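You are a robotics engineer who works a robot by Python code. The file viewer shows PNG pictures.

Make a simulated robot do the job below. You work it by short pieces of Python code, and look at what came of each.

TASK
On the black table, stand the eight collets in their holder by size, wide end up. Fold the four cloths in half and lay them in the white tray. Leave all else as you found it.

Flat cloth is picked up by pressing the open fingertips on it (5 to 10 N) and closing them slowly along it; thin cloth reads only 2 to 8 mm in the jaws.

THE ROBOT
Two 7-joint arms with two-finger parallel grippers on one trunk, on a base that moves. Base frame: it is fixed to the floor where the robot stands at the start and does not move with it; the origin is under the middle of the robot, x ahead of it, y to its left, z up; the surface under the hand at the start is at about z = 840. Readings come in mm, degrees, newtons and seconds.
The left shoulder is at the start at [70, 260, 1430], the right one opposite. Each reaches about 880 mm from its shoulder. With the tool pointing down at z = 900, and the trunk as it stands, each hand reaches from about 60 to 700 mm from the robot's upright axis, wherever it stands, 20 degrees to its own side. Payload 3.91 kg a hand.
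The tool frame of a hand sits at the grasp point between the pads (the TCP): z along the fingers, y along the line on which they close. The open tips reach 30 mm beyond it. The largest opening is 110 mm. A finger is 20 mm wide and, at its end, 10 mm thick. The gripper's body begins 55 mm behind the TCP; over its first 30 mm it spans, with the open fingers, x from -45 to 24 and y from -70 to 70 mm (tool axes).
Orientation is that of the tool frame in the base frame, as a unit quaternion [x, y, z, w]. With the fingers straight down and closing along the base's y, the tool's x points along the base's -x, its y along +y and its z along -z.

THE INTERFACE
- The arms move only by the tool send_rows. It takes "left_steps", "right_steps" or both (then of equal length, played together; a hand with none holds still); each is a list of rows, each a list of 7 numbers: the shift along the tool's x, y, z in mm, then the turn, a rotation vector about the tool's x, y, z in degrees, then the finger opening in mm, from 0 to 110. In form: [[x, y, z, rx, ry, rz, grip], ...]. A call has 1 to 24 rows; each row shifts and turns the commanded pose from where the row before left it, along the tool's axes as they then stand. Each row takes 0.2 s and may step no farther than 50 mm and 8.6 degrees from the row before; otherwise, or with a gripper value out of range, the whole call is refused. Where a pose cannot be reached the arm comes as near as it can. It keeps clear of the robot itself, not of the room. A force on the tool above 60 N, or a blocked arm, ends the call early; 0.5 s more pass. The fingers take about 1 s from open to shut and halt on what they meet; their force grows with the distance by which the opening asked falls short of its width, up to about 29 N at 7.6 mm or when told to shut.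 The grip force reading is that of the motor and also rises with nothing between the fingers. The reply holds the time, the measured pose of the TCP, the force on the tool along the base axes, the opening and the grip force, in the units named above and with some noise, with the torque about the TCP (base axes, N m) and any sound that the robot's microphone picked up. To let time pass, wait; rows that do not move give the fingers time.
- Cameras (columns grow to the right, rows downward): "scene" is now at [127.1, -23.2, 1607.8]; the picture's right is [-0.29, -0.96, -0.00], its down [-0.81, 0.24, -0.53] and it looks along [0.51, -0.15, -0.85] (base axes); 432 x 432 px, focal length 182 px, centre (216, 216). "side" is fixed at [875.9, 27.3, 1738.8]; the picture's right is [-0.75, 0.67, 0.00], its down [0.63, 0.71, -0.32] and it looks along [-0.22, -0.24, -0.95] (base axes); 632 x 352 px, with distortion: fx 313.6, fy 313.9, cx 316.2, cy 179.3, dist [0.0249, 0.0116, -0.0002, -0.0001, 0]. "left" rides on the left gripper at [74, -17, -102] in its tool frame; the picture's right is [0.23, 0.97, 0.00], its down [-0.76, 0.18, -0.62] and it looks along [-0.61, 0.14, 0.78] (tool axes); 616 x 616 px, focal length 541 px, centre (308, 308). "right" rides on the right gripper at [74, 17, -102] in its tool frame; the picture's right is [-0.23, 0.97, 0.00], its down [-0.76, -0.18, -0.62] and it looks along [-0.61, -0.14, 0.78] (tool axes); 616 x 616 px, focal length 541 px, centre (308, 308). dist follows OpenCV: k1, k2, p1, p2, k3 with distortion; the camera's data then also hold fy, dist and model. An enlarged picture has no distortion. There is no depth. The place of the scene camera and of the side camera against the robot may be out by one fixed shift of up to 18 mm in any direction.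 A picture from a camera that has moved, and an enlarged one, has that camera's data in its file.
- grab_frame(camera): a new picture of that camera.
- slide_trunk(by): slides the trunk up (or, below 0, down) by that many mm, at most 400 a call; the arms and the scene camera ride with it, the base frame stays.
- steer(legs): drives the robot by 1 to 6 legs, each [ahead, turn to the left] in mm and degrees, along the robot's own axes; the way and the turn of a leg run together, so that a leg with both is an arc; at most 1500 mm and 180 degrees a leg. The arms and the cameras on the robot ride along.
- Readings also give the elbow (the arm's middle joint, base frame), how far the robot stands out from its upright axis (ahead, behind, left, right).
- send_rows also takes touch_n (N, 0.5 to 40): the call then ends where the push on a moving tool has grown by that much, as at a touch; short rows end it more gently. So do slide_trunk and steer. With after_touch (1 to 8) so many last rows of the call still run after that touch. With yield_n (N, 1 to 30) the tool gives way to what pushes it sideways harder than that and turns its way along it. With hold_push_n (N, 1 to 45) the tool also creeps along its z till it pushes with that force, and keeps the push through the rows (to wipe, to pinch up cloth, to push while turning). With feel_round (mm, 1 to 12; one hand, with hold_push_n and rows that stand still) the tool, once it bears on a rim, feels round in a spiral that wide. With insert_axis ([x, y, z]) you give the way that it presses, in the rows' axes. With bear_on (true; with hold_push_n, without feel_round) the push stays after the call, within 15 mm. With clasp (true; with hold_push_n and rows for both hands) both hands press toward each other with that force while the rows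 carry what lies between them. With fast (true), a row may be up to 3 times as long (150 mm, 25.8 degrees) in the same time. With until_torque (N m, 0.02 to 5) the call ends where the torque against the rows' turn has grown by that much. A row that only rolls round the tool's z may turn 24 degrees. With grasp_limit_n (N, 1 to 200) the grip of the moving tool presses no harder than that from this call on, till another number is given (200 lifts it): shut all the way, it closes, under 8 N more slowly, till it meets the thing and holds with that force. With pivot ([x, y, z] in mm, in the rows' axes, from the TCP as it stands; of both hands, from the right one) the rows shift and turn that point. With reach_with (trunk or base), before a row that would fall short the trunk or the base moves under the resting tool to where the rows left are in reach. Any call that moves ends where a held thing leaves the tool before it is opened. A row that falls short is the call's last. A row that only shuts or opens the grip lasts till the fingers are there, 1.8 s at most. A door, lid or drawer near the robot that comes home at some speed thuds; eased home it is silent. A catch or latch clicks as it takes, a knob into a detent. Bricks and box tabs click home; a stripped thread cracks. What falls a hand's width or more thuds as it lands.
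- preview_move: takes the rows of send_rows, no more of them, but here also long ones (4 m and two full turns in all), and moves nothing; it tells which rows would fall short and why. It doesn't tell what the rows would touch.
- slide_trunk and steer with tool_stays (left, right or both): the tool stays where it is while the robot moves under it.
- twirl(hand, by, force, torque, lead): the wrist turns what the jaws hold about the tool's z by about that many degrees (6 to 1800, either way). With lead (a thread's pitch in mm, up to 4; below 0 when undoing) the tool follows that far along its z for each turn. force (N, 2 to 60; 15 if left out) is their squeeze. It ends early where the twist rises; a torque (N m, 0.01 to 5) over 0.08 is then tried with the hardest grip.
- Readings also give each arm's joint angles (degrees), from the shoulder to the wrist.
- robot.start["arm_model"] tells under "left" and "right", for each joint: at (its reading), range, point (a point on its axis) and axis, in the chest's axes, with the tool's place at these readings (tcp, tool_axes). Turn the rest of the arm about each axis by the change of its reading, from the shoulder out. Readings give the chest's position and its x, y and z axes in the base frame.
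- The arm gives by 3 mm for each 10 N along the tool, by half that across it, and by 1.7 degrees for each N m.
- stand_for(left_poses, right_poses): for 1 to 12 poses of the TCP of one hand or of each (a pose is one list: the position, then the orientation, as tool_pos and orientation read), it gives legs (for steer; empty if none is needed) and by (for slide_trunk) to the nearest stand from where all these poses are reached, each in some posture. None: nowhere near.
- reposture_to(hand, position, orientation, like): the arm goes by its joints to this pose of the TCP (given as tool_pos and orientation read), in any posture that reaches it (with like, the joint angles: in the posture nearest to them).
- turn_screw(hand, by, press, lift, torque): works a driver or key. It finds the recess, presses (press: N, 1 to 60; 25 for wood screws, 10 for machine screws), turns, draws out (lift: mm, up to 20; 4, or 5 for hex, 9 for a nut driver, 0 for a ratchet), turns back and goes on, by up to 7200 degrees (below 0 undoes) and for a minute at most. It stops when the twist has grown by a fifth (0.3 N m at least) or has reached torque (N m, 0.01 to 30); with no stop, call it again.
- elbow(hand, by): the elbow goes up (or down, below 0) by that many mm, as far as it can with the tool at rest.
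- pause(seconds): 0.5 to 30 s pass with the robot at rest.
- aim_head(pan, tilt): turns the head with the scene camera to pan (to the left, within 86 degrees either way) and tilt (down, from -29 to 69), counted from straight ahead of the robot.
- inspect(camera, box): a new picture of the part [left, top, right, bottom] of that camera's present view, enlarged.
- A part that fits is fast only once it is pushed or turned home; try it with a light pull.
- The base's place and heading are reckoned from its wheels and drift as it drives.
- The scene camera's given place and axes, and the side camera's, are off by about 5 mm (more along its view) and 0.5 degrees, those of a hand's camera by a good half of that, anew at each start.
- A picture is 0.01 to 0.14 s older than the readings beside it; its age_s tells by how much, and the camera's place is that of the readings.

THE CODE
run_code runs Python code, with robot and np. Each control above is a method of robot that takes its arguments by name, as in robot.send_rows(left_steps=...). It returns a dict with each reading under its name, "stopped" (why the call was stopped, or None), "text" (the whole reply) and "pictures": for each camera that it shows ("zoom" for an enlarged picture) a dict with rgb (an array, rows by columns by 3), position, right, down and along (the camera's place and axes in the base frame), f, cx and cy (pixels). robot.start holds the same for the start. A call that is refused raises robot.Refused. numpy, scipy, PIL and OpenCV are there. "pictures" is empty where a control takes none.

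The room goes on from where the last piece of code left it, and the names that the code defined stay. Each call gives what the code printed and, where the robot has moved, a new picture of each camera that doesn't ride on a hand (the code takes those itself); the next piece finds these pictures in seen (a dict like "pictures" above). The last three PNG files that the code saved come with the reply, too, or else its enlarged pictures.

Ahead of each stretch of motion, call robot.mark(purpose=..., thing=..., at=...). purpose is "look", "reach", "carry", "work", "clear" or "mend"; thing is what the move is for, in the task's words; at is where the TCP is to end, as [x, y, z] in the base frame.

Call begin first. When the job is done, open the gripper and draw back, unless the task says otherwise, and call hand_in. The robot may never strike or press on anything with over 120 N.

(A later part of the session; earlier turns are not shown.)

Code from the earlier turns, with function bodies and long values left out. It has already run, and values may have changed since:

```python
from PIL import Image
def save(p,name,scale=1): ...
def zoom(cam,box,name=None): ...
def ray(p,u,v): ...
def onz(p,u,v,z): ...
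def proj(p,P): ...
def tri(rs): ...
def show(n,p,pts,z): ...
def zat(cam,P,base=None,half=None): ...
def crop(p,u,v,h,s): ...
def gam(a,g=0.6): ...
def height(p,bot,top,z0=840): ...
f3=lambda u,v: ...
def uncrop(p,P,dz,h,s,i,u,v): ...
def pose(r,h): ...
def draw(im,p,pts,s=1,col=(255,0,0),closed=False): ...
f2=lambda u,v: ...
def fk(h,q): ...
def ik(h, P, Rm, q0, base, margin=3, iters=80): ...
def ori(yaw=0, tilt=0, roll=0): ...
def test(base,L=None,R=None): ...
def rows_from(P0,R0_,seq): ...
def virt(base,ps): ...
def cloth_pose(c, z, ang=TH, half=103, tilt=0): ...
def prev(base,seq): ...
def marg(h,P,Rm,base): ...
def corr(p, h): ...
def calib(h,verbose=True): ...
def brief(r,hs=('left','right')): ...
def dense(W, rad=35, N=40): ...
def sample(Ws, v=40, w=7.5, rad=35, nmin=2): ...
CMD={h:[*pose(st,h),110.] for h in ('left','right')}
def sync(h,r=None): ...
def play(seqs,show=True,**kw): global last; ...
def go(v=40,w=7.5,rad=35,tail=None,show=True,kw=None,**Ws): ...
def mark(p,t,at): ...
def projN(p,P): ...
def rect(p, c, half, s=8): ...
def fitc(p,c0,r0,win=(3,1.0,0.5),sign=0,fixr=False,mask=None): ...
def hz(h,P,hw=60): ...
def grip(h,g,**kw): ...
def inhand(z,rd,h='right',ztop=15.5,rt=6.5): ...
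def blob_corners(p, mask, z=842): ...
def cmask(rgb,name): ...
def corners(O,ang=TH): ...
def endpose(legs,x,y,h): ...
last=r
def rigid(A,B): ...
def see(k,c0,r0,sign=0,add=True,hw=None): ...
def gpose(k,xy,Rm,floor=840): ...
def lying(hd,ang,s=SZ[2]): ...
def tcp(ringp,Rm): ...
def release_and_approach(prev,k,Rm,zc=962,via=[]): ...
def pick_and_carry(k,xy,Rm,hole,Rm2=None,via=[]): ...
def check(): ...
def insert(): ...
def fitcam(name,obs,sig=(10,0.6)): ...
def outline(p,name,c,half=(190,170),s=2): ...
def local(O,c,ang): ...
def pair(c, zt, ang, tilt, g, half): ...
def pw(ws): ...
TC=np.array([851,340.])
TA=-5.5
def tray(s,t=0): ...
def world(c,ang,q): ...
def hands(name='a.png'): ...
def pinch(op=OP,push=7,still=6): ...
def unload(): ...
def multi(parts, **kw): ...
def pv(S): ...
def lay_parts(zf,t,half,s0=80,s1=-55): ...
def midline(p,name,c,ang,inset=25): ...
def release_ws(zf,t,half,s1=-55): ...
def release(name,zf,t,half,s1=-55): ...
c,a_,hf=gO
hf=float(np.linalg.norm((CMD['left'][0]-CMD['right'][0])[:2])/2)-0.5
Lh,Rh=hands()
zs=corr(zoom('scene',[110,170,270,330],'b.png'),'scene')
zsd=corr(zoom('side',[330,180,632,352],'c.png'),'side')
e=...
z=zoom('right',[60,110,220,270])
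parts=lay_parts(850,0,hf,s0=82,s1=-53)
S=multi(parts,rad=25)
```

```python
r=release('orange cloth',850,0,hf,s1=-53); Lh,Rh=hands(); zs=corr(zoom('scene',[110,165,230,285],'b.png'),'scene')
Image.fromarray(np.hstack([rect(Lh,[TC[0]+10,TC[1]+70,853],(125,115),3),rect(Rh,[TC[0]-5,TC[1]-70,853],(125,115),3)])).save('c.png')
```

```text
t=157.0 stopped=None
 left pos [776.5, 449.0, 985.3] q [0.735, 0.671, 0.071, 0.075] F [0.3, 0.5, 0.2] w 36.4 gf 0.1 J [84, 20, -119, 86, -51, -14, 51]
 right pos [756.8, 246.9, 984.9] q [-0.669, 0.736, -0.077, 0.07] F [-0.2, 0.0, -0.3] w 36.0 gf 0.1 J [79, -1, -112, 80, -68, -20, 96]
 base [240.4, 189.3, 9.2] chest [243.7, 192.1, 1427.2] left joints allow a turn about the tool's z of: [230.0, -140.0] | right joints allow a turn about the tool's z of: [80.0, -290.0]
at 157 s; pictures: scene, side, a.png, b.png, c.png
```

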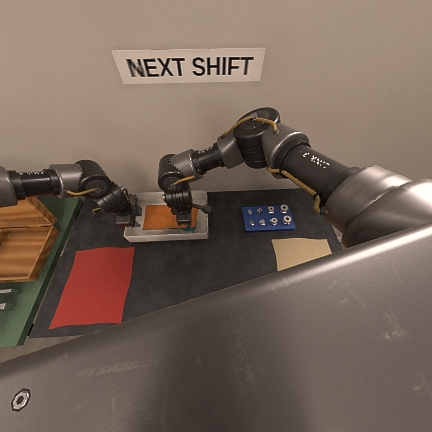

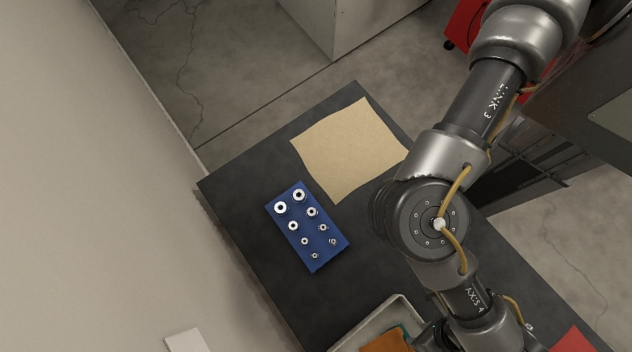

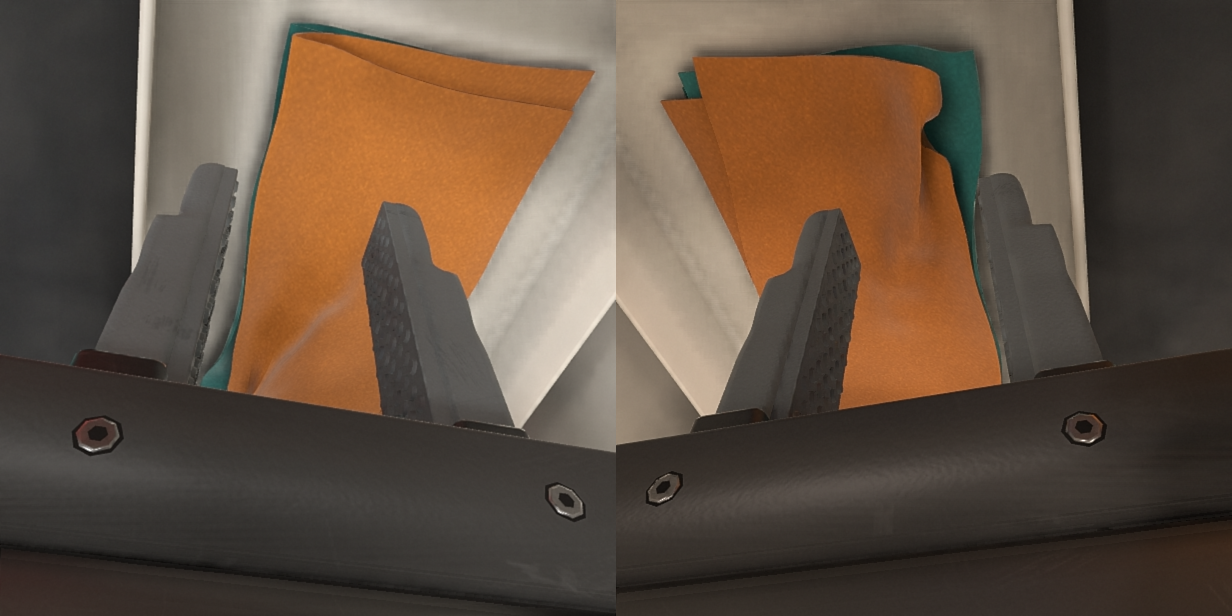

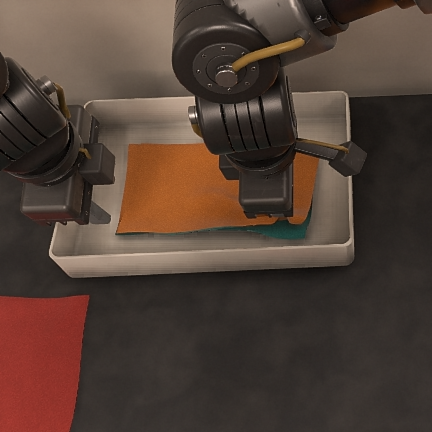

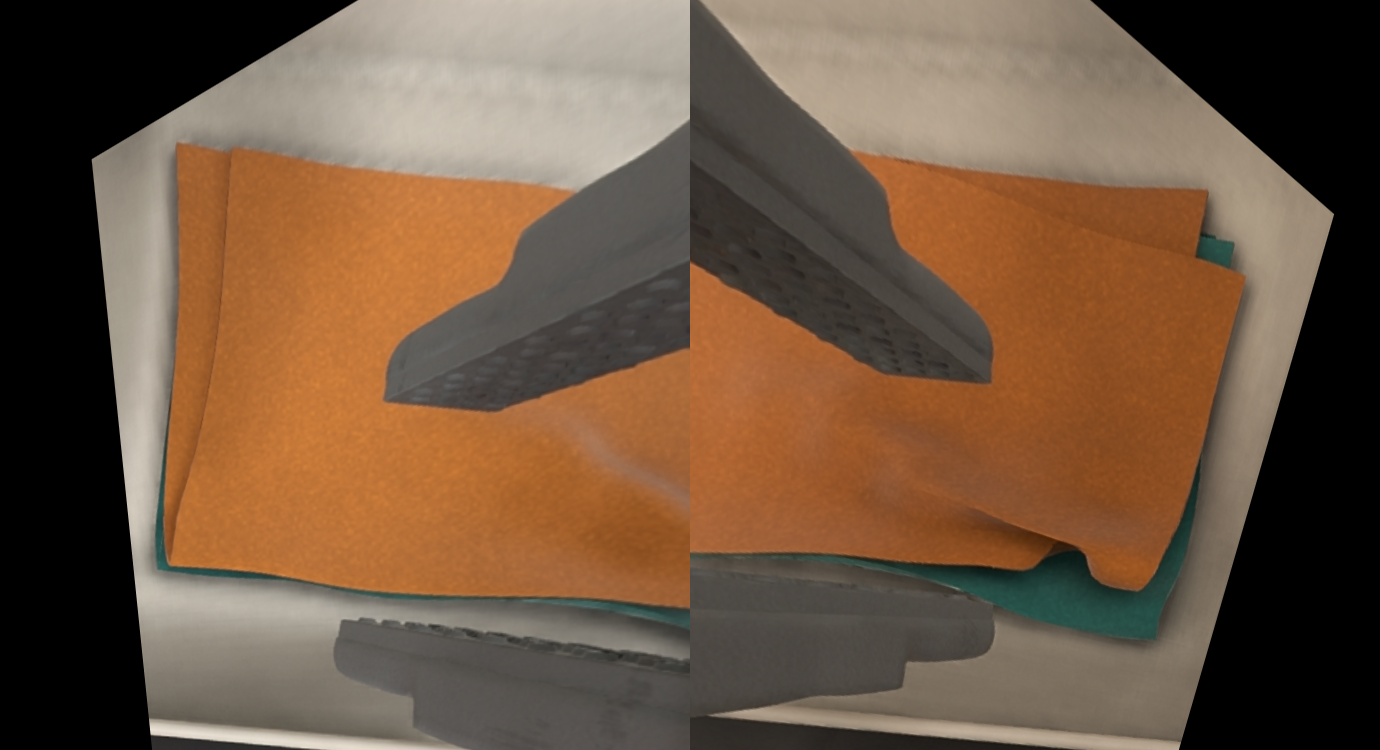

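```python
Rw=cloth_pose([0,0],0,TA,0,20)[1][1]
def tipp(p,Rm): return np.array(p,float)-Rm.apply([0,0,30])
W=[(tipp([845,225,915],Rw),Rw,6),(tipp([874,220,866],Rw),Rw,0)]
print(robot.preview_move(right_steps=rows_from(*CMD['right'][:2],W+[(tipp([903,232,850],Rw),Rw,0)]))['text'])
mark('mend','orange cloth',tipp([902,232,853],Rw))
r=go(right=W,v=28)
r=go(right=[(tipp([874,220,848],Rw),Rw,0)],v=4,kw=dict(touch_n=2))
Lh,Rh=hands(); print(pose(last,'right')[0]+Rw.apply([0,0,30]))
```

```text
every row is in reach
t=158.9 stopped=None
 right pos [864.2, 219.6, 895.5] q [-0.662, 0.728, -0.133, 0.115] F [0.0, 0.0, -0.1] w 0.0 gf 22.7 J [70, -5, -122, 48, -50, -16, 73]
 base [240.4, 189.3, 9.2] chest [243.8, 192.1, 1426.7] right joints allow a turn about the tool's z of: [240.0, -260.0]
t=160.7 stopped=stopped in row 6 (right hand): the force on the tool changed by as much as was asked; the commanded pose now lies on the row's line, as far along as the tool got
 right pos [863.9, 220.5, 880.2] q [-0.663, 0.728, -0.133, 0.116] F [-0.7, 0.1, 1.8] w 0.0 gf 22.3 J [68, -6, -122, 43, -48, -15, 71]
 base [240.4, 189.3, 9.1] chest [243.9, 192.2, 1426.7] right joints allow a turn about the tool's z of: [240.0, -260.0] | stopped in row 6 (right hand): the force on the tool changed by as much as was asked; the commanded pose now lies on the row's line, as far along as the tool got
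[874.1 219.5 852. ]
at 161 s; pictures: scene, side, a.png
```

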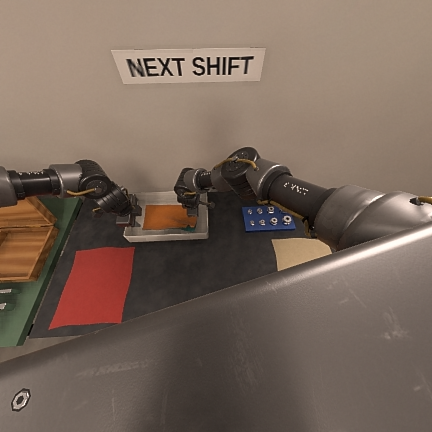

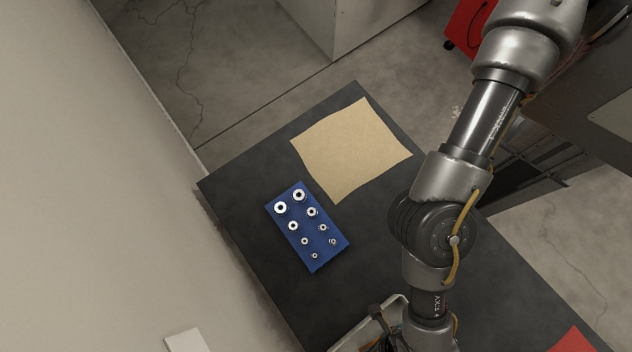

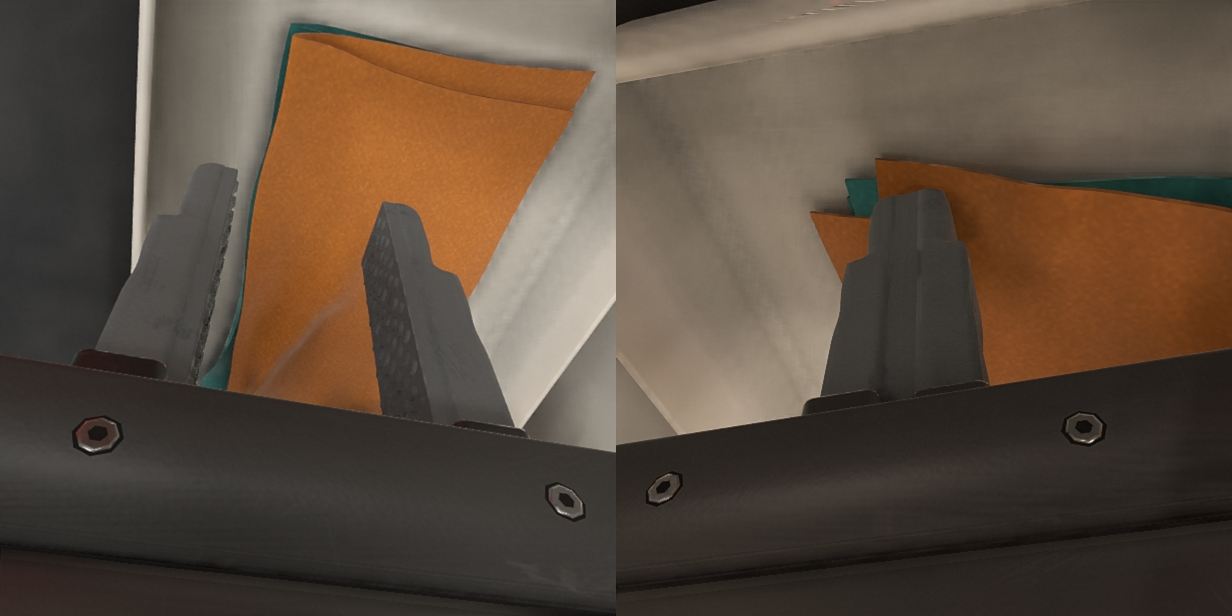

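```python
def corners_view(name='b.png'):
    p=corr(robot.grab_frame(camera='right')['pictures']['right'],'right'); im=rect(p,[885,225,850],(55,45),7); Image.fromarray(im).save(name); return im
im0=corners_view()
P=CMD['right'][0].copy(); d=np.array([25,10,0.])
r=play({'right':[(P+d*f,Rw,0.) for f in (0.1,0.23,0.37,0.5)]},hold_push_n=2)
im1=corners_view(); Image.fromarray(np.hstack([im0,im1])).save('b.png'); hands();
```

```text
t=161.9 stopped=None
 right pos [876.0, 224.5, 881.1] q [-0.663, 0.729, -0.127, 0.116] F [-0.5, -0.4, 0.3] w 0.0 gf 22.8 J [67, -8, -122, 37, -47, -11, 68]
 base [240.4, 189.3, 9.2] chest [243.8, 192.2, 1426.7] right joints allow a turn about the tool's z of: [240.0, -260.0]
at 162 s; pictures: scene, side, b.png, a.png
```

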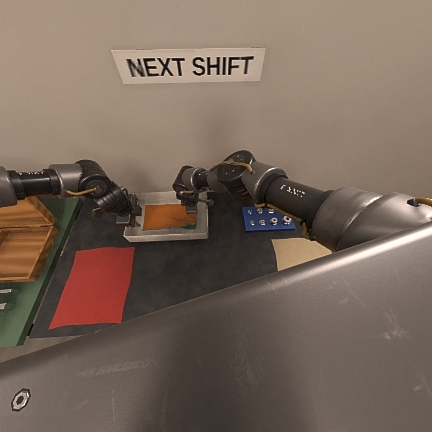

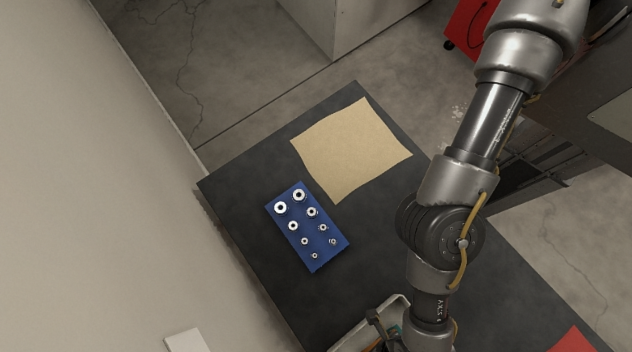

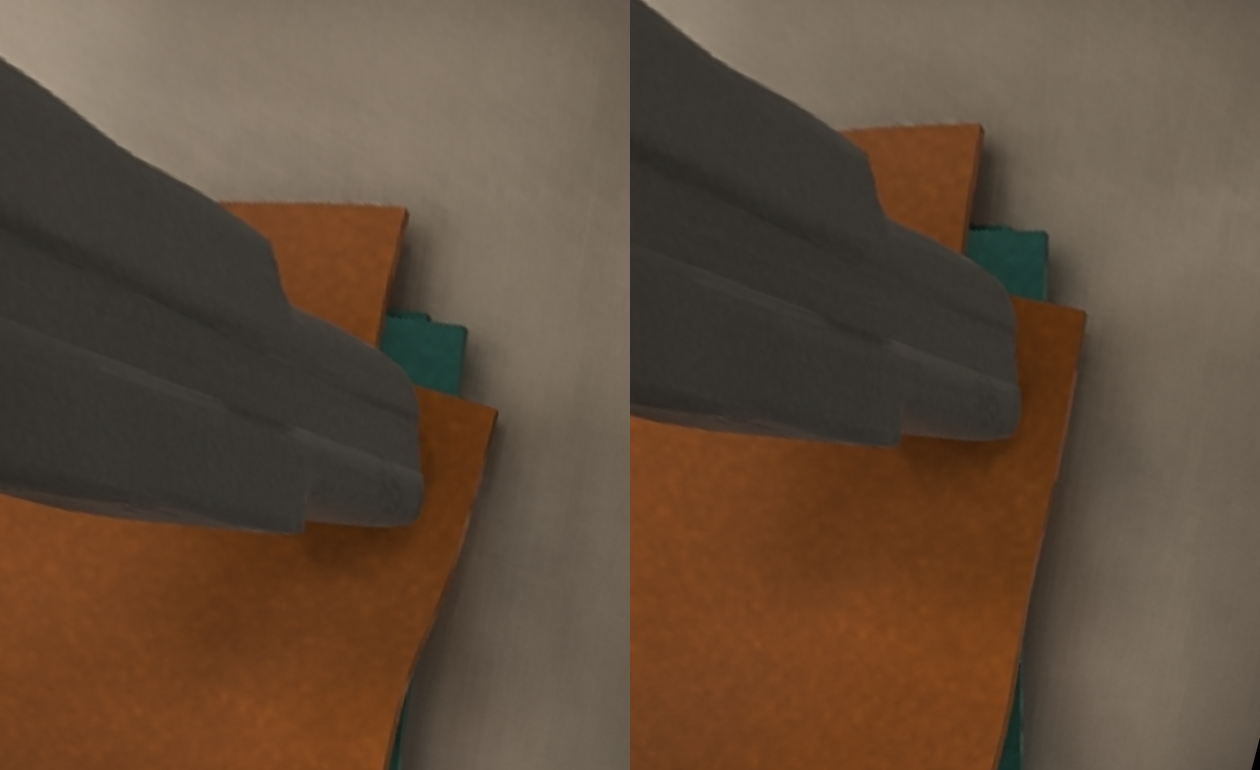

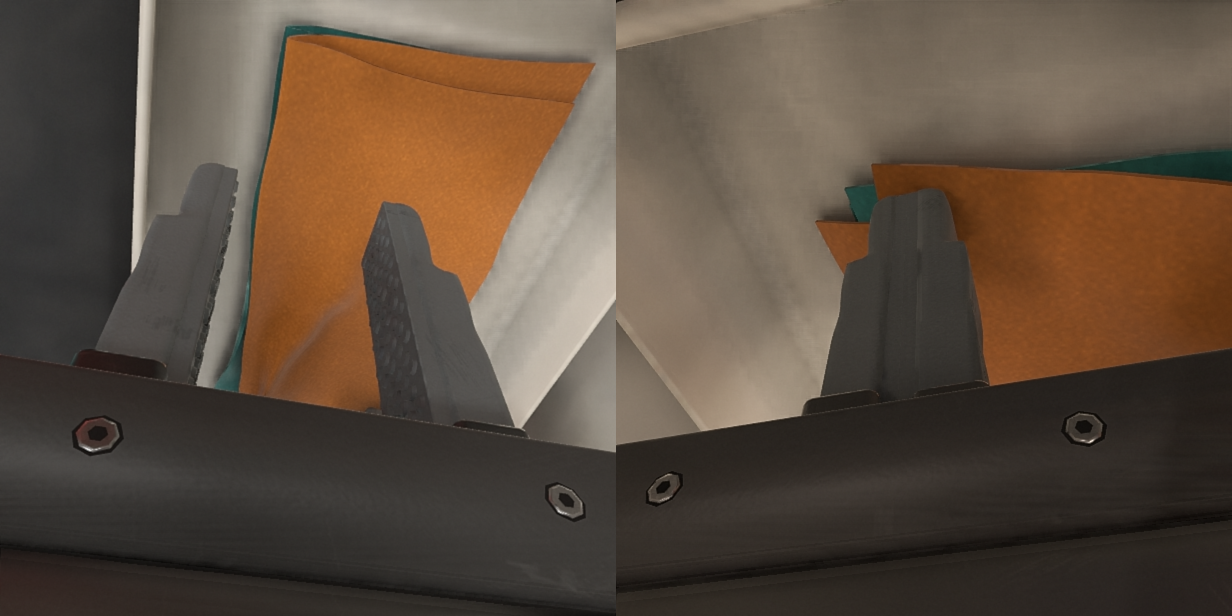

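```python
sync('right'); t0=CMD['right'][0]+Rw.apply([0,0,30]); print(t0)
W=[(tipp(t0+[0,0,11],Rw),Rw,0),(tipp([897,199.4,864],Rw),Rw,0),(tipp([897,199.4,856],Rw),Rw,0)]
print(robot.preview_move(right_steps=rows_from(*CMD['right'][:2],W+[(tipp([925,199,847],Rw),Rw,0)]))['text'])
r=go(right=W,v=10,rad=6)
im0=corners_view(); p=corr(robot.grab_frame(camera='right')['pictures']['right'],'right'); z=hz('right',[895,208,850],80); save(gam(z['rgb'],0.8),'a.png'); zc1=corr(z,'right')
print(pose(last,'right')[0]+Rw.apply([0,0,30]))
```

```text
[886.2 223.5 852.9]
every row is in reach
t=163.5 stopped=None
 right pos [886.7, 200.0, 883.8] q [-0.662, 0.729, -0.127, 0.116] F [-0.3, -0.1, -0.3] w 0.0 gf 22.6 J [68, -4, -122, 40, -46, -12, 67]
 base [240.4, 189.3, 9.2] chest [243.9, 192.3, 1426.7] right joints allow a turn about the tool's z of: [250.0, -260.0]
[896.9 199.  855.6]
at 164 s; pictures: scene, side, b.png, a.png
```

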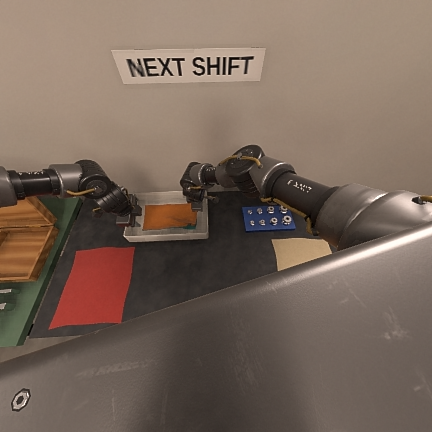

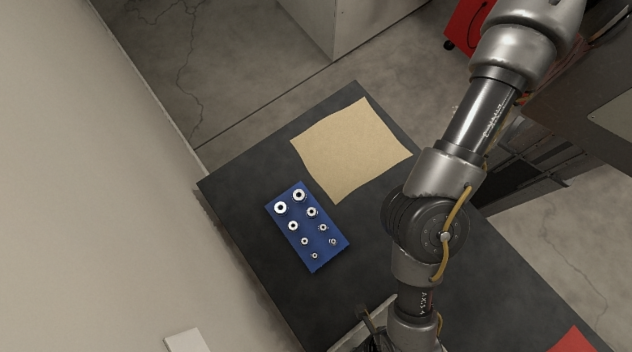

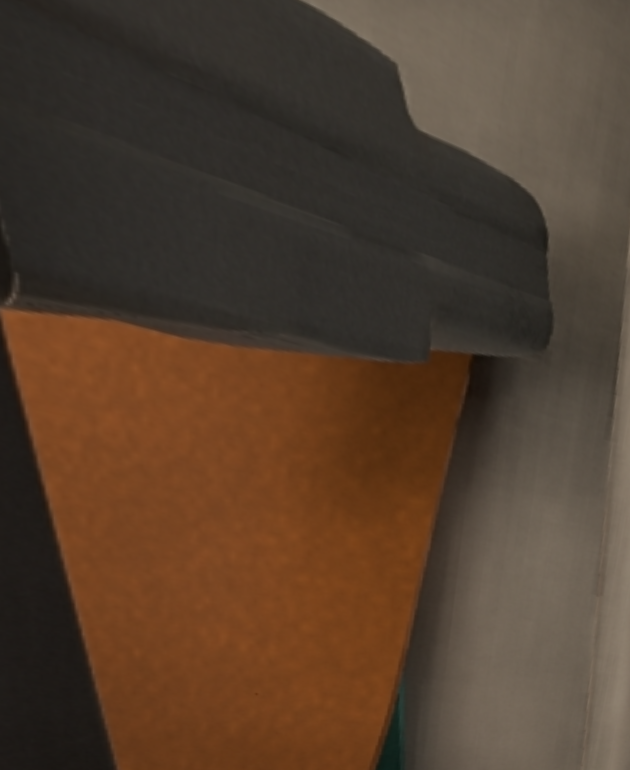

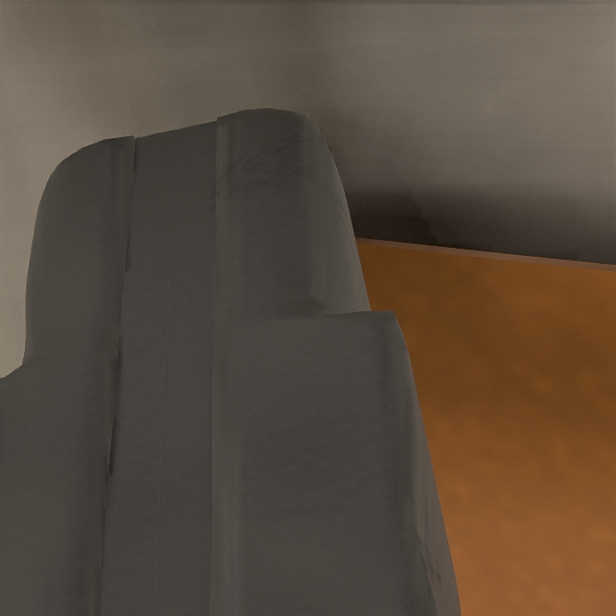

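```python
sync('right'); P=CMD['right'][0].copy(); Rw=CMD['right'][1]
r=go(right=[(P+[0,0,-11],Rw,0)],v=3,kw=dict(touch_n=2))
print(pose(last,'right')[0]+Rw.apply([0,0,30]))
P=CMD['right'][0].copy(); d=np.array([26,-0.5,0.])
r=play({'right':[(P+d*f,Rw,0.) for f in (0.1,0.23,0.37,0.5)]},hold_push_n=2.5)
im1=corners_view(); Image.fromarray(np.hstack([im0,im1])).save('b.png'); hands(); zoom('scene',[160,185,220,245],'c.png'); print(pose(last,'right')[0]+Rw.apply([0,0,30]))
```

```text
t=165.0 stopped=stopped in row 5 (right hand): the force on the tool changed by as much as was asked; the commanded pose now lies on the row's line, as far along as the tool got
 right pos [887.4, 200.1, 878.1] q [-0.662, 0.729, -0.127, 0.116] F [0.2, 0.1, 0.6] w 0.0 gf 23.1 J [67, -5, -122, 38, -46, -11, 66]
 base [240.4, 189.3, 9.2] chest [244.1, 192.1, 1426.6] right joints allow a turn about the tool's z of: [240.0, -260.0] | stopped in row 5 (right hand): the force on the tool changed by as much as was asked; the commanded pose now lies on the row's line, as far along as the tool got
[897.5 199.2 849.9]
t=166.5 stopped=None
 right pos [900.0, 199.8, 878.4] q [-0.662, 0.729, -0.127, 0.116] F [-0.1, 0.4, 0.1] w 0.0 gf 22.4 J [66, -8, -122, 31, -45, -8, 63]
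 base [240.4, 189.3, 9.2] chest [244.0, 192.1, 1426.7] right joints allow a turn about the tool's z of: [250.0, -250.0]
[910.1 198.9 850.2]
at 167 s; pictures: scene, side, b.png, a.png, c.png
```

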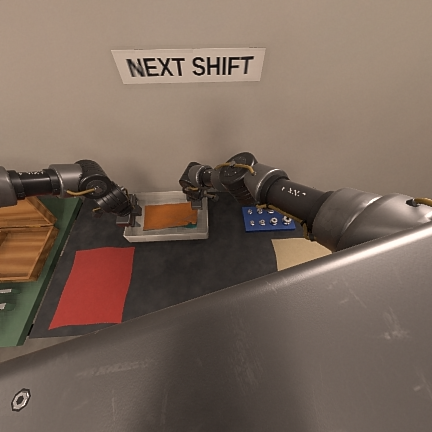

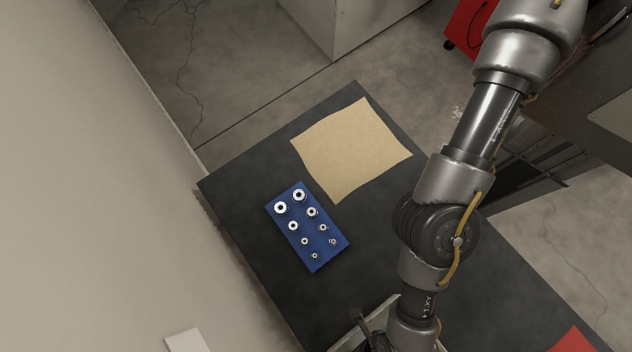

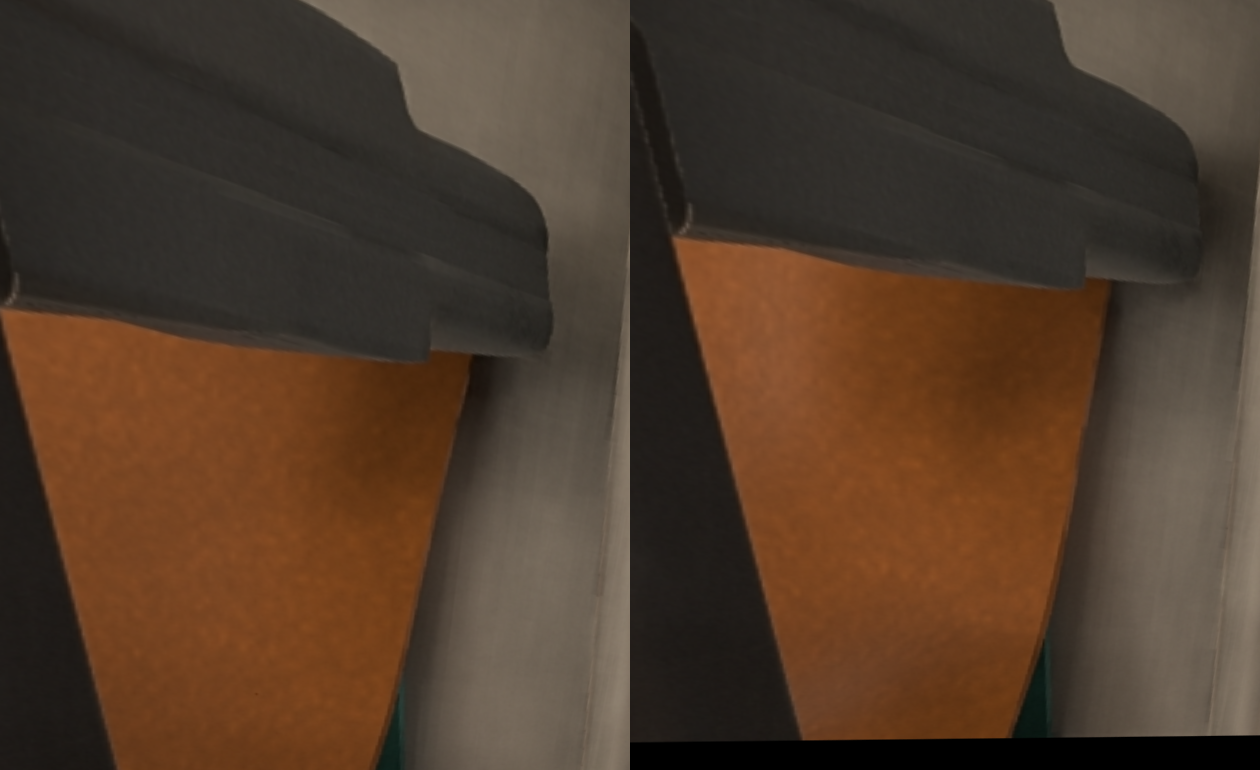

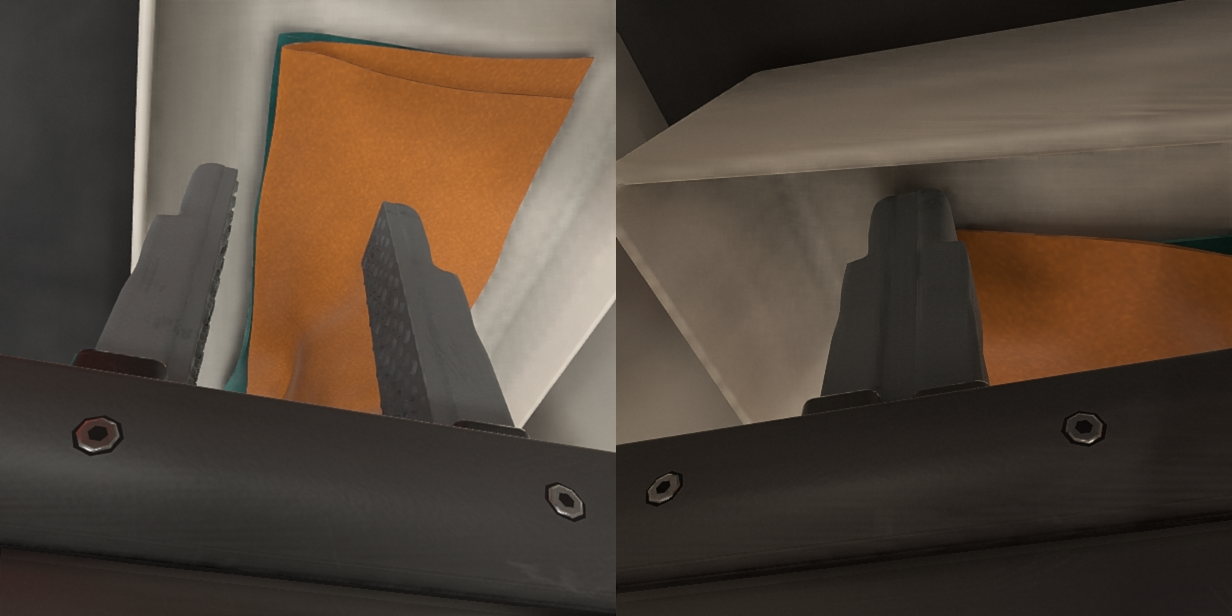

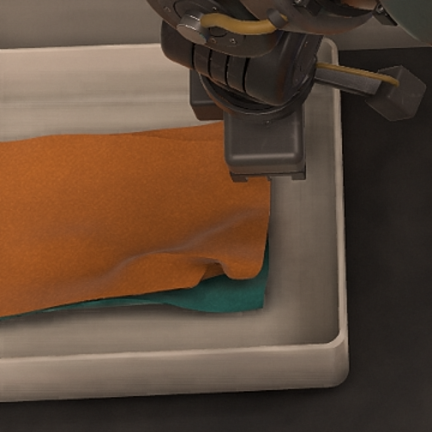

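```python
z=corr(zoom('scene',[138,180,210,252]),'scene'); im=rect(z,[855,320,850],(125,185),4); Image.fromarray(gam(im,0.8)).save('a.png')
zl=corr(robot.grab_frame(camera='left')['pictures']['left'],'left'); Image.fromarray(rect(zl,[855,320,850],(125,185),4)).save('b.png')
```

```text
at 167 s; pictures: a.png, b.png
```

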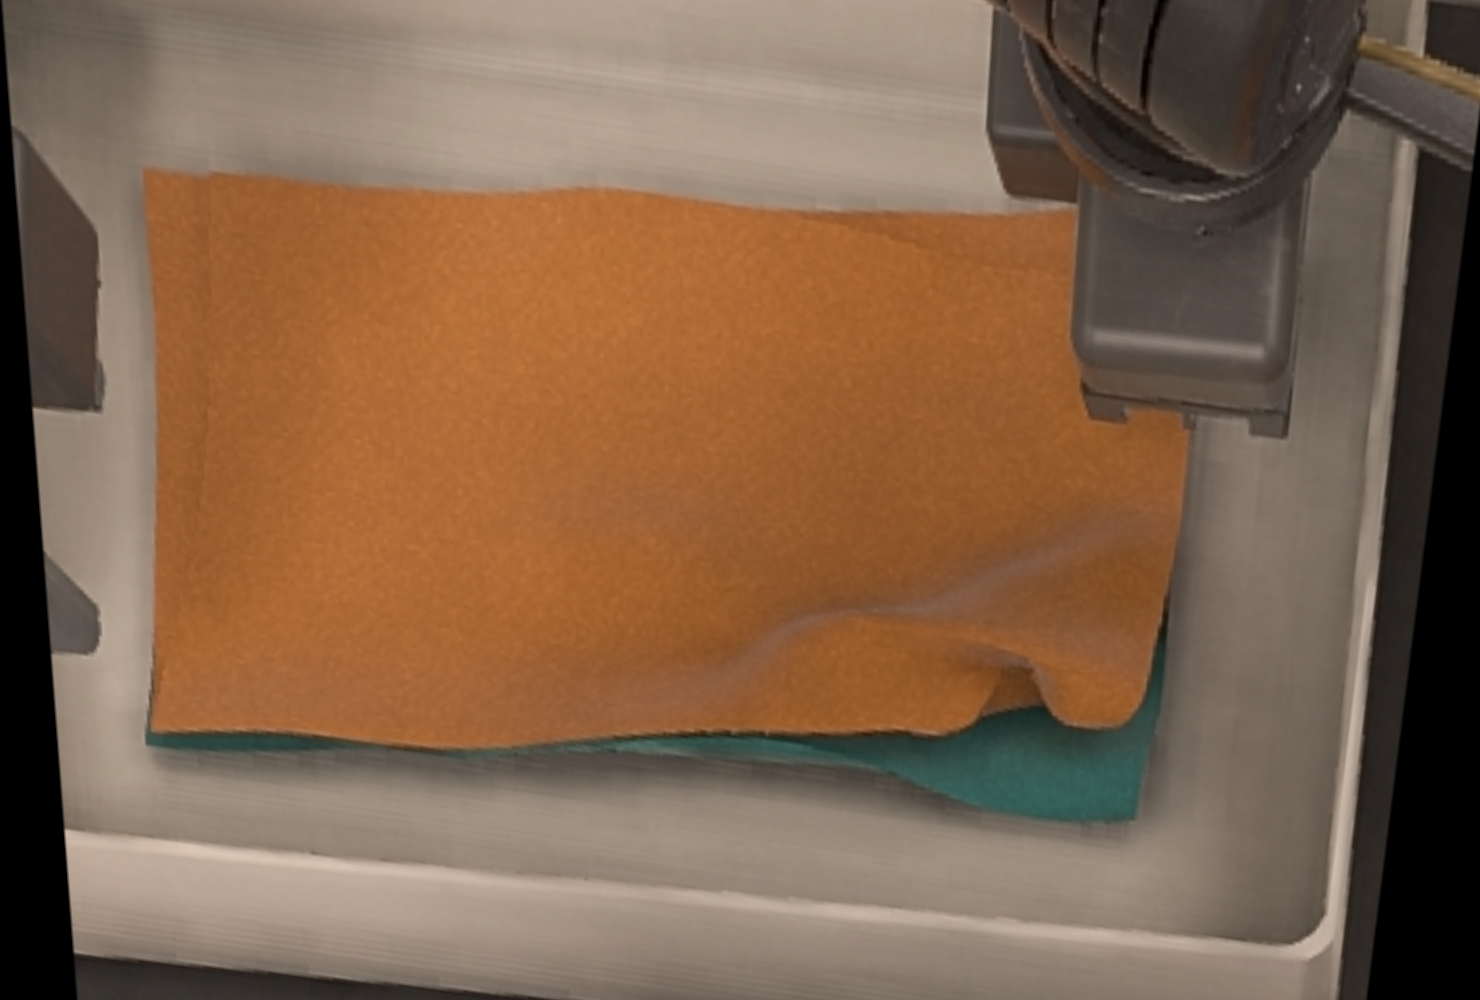

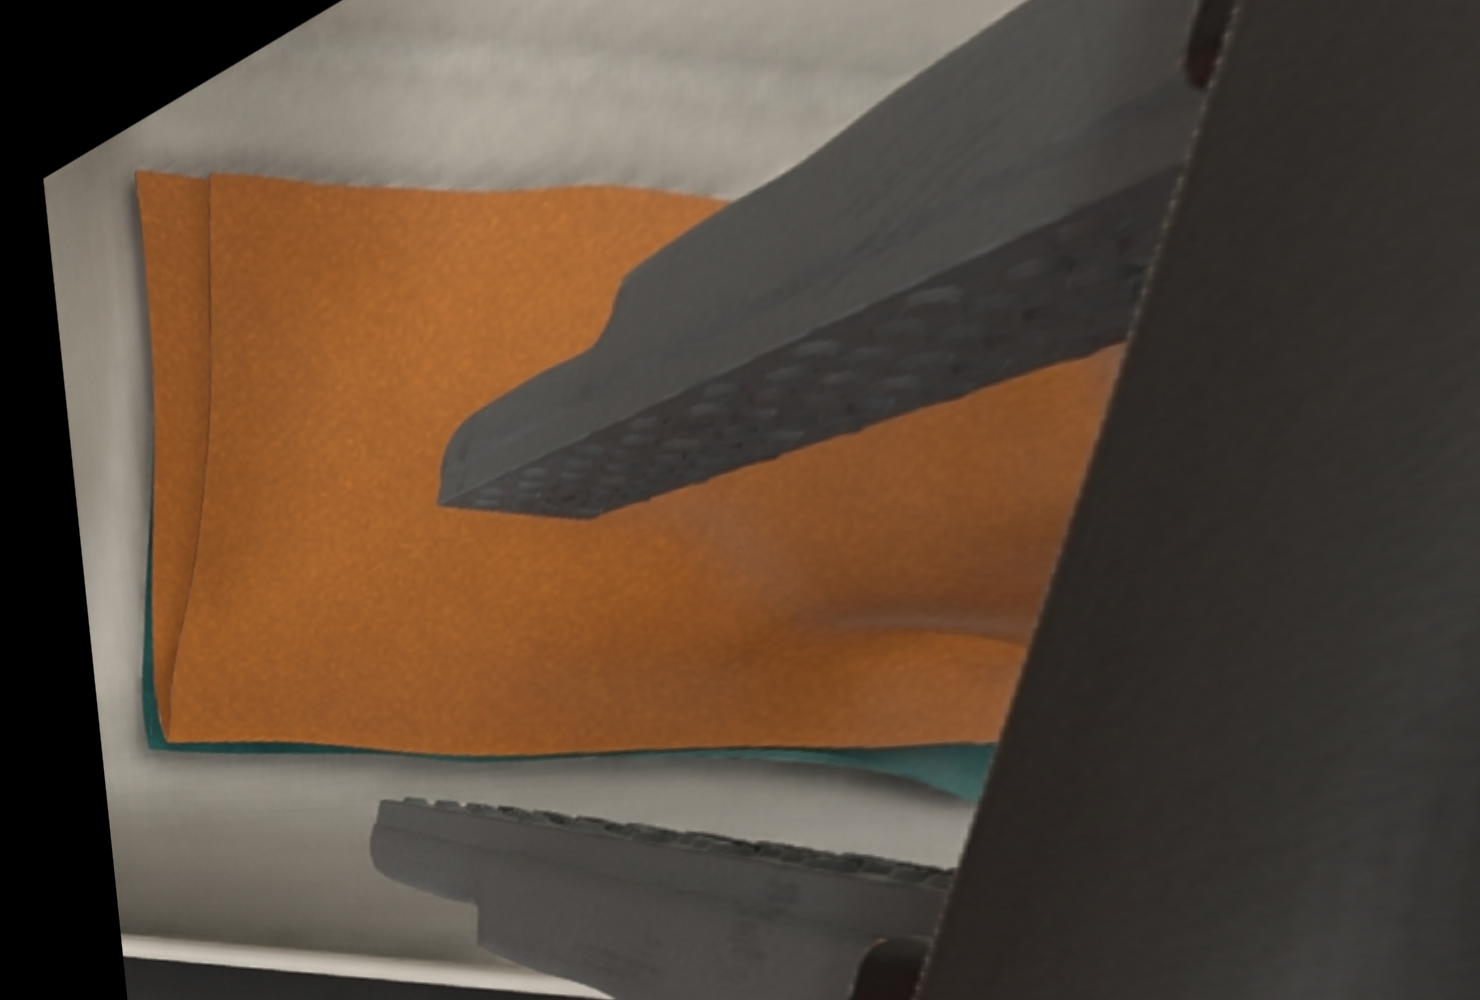

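```python
P=CMD['right'][0].copy(); d=np.array([14,1.0,0.])
print(robot.preview_move(right_steps=rows_from(*CMD['right'][:2],[(P+d,Rw,0)]))['text'])
r=play({'right':[(P+d*f,Rw,0.) for f in (0.2,0.47,0.74,1.0)]},hold_push_n=2.5)
P=CMD['right'][0].copy(); e=pair(tray(-80,0),955,TA,12,36,102)[1]
mark('clear','orange cloth',e[0])
r=go(right=[(P+[-4,0,35],Rw,0),(P+[-60,12,95],Rw,20),e],v=28,rad=25)
Lh,Rh=hands(); z=corr(zoom('scene',[138,180,210,252]),'scene')
Image.fromarray(np.hstack([rect(Lh,[TC[0]+10,TC[1]+70,850],(125,115),3),rect(Rh,[TC[0]-5,TC[1]-70,850],(125,115),3)])).save('c.png')
```

```text
every row is in reach
t=167.8 stopped=None
 right pos [913.5, 201.4, 877.9] q [-0.663, 0.729, -0.126, 0.117] F [0.0, -0.1, 0.5] w 0.0 gf 22.6 J [63, -14, -128, 13, -44, 3, 59]
 base [240.4, 189.3, 9.2] chest [243.8, 192.4, 1426.7] right joints allow a turn about the tool's z of: [110.0, -250.0]
t=170.0 stopped=None
 right pos [755.4, 247.1, 983.9] q [-0.667, 0.737, -0.08, 0.072] F [-0.1, -0.3, -0.4] w 34.4 gf 0.1 J [76, 0, -107, 80, -72, -23, 95]
 base [240.4, 189.3, 9.2] chest [244.1, 192.0, 1426.9] right joints allow a turn about the tool's z of: [80.0, -290.0]
at 170 s; pictures: scene, side, a.png, c.png
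```

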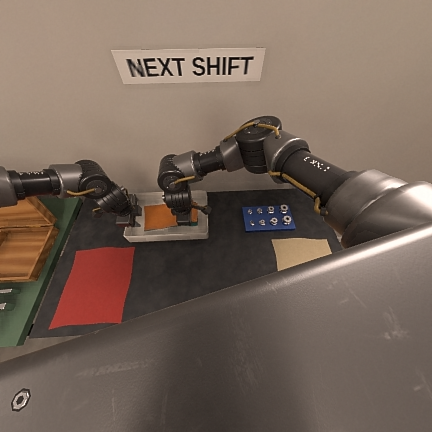

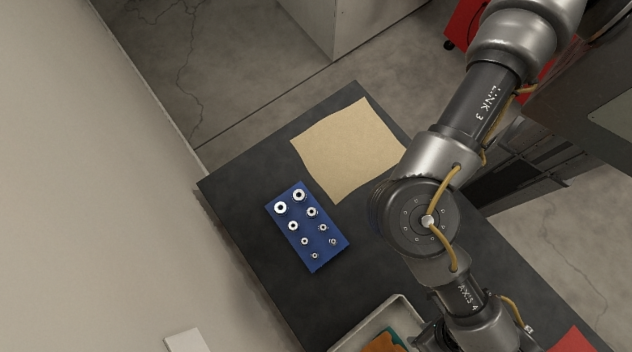

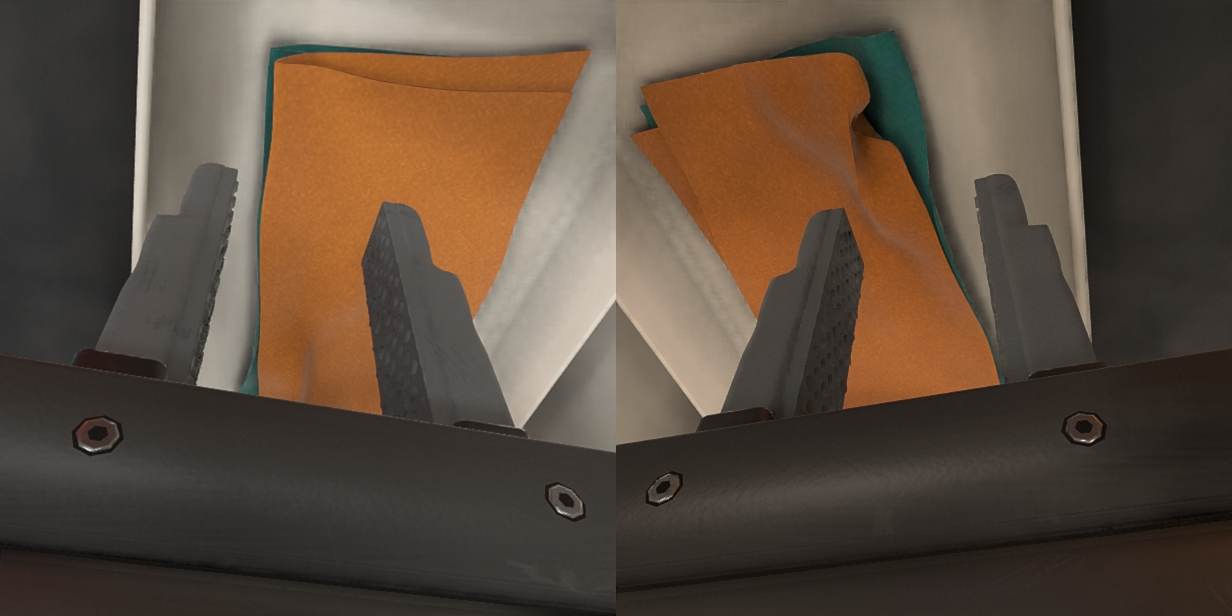

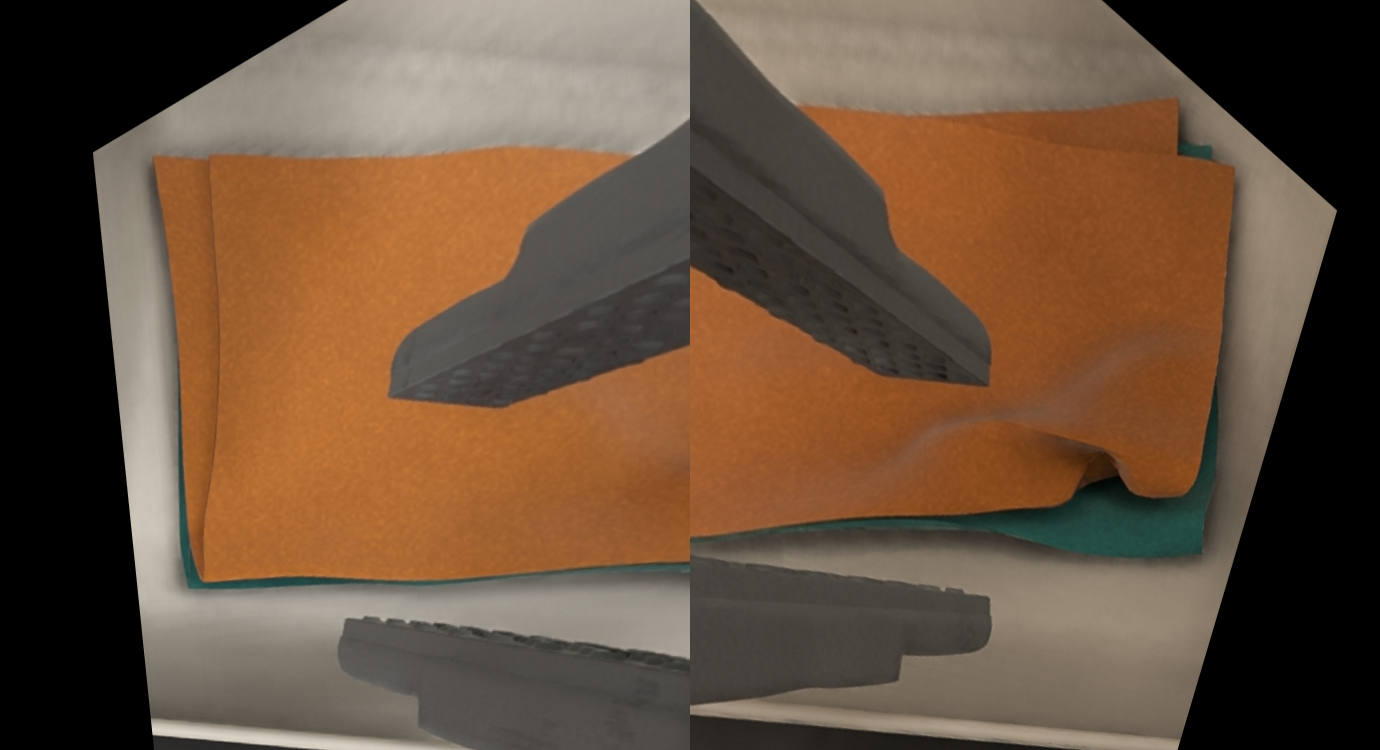

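```python
zr=zoom('right',[150,20,330,200]); save(gam(zr['rgb'],0.8),'a.png',1.5)
zd=zoom('side',[355,315,425,352]); save(gam(zd['rgb'],0.8),'b.png',1.5)
zs=zoom('scene',[170,200,210,240]); save(gam(zs['rgb'],0.8),'c.png',2)
```

```text
at 170 s; pictures: a.png, b.png, c.png
```

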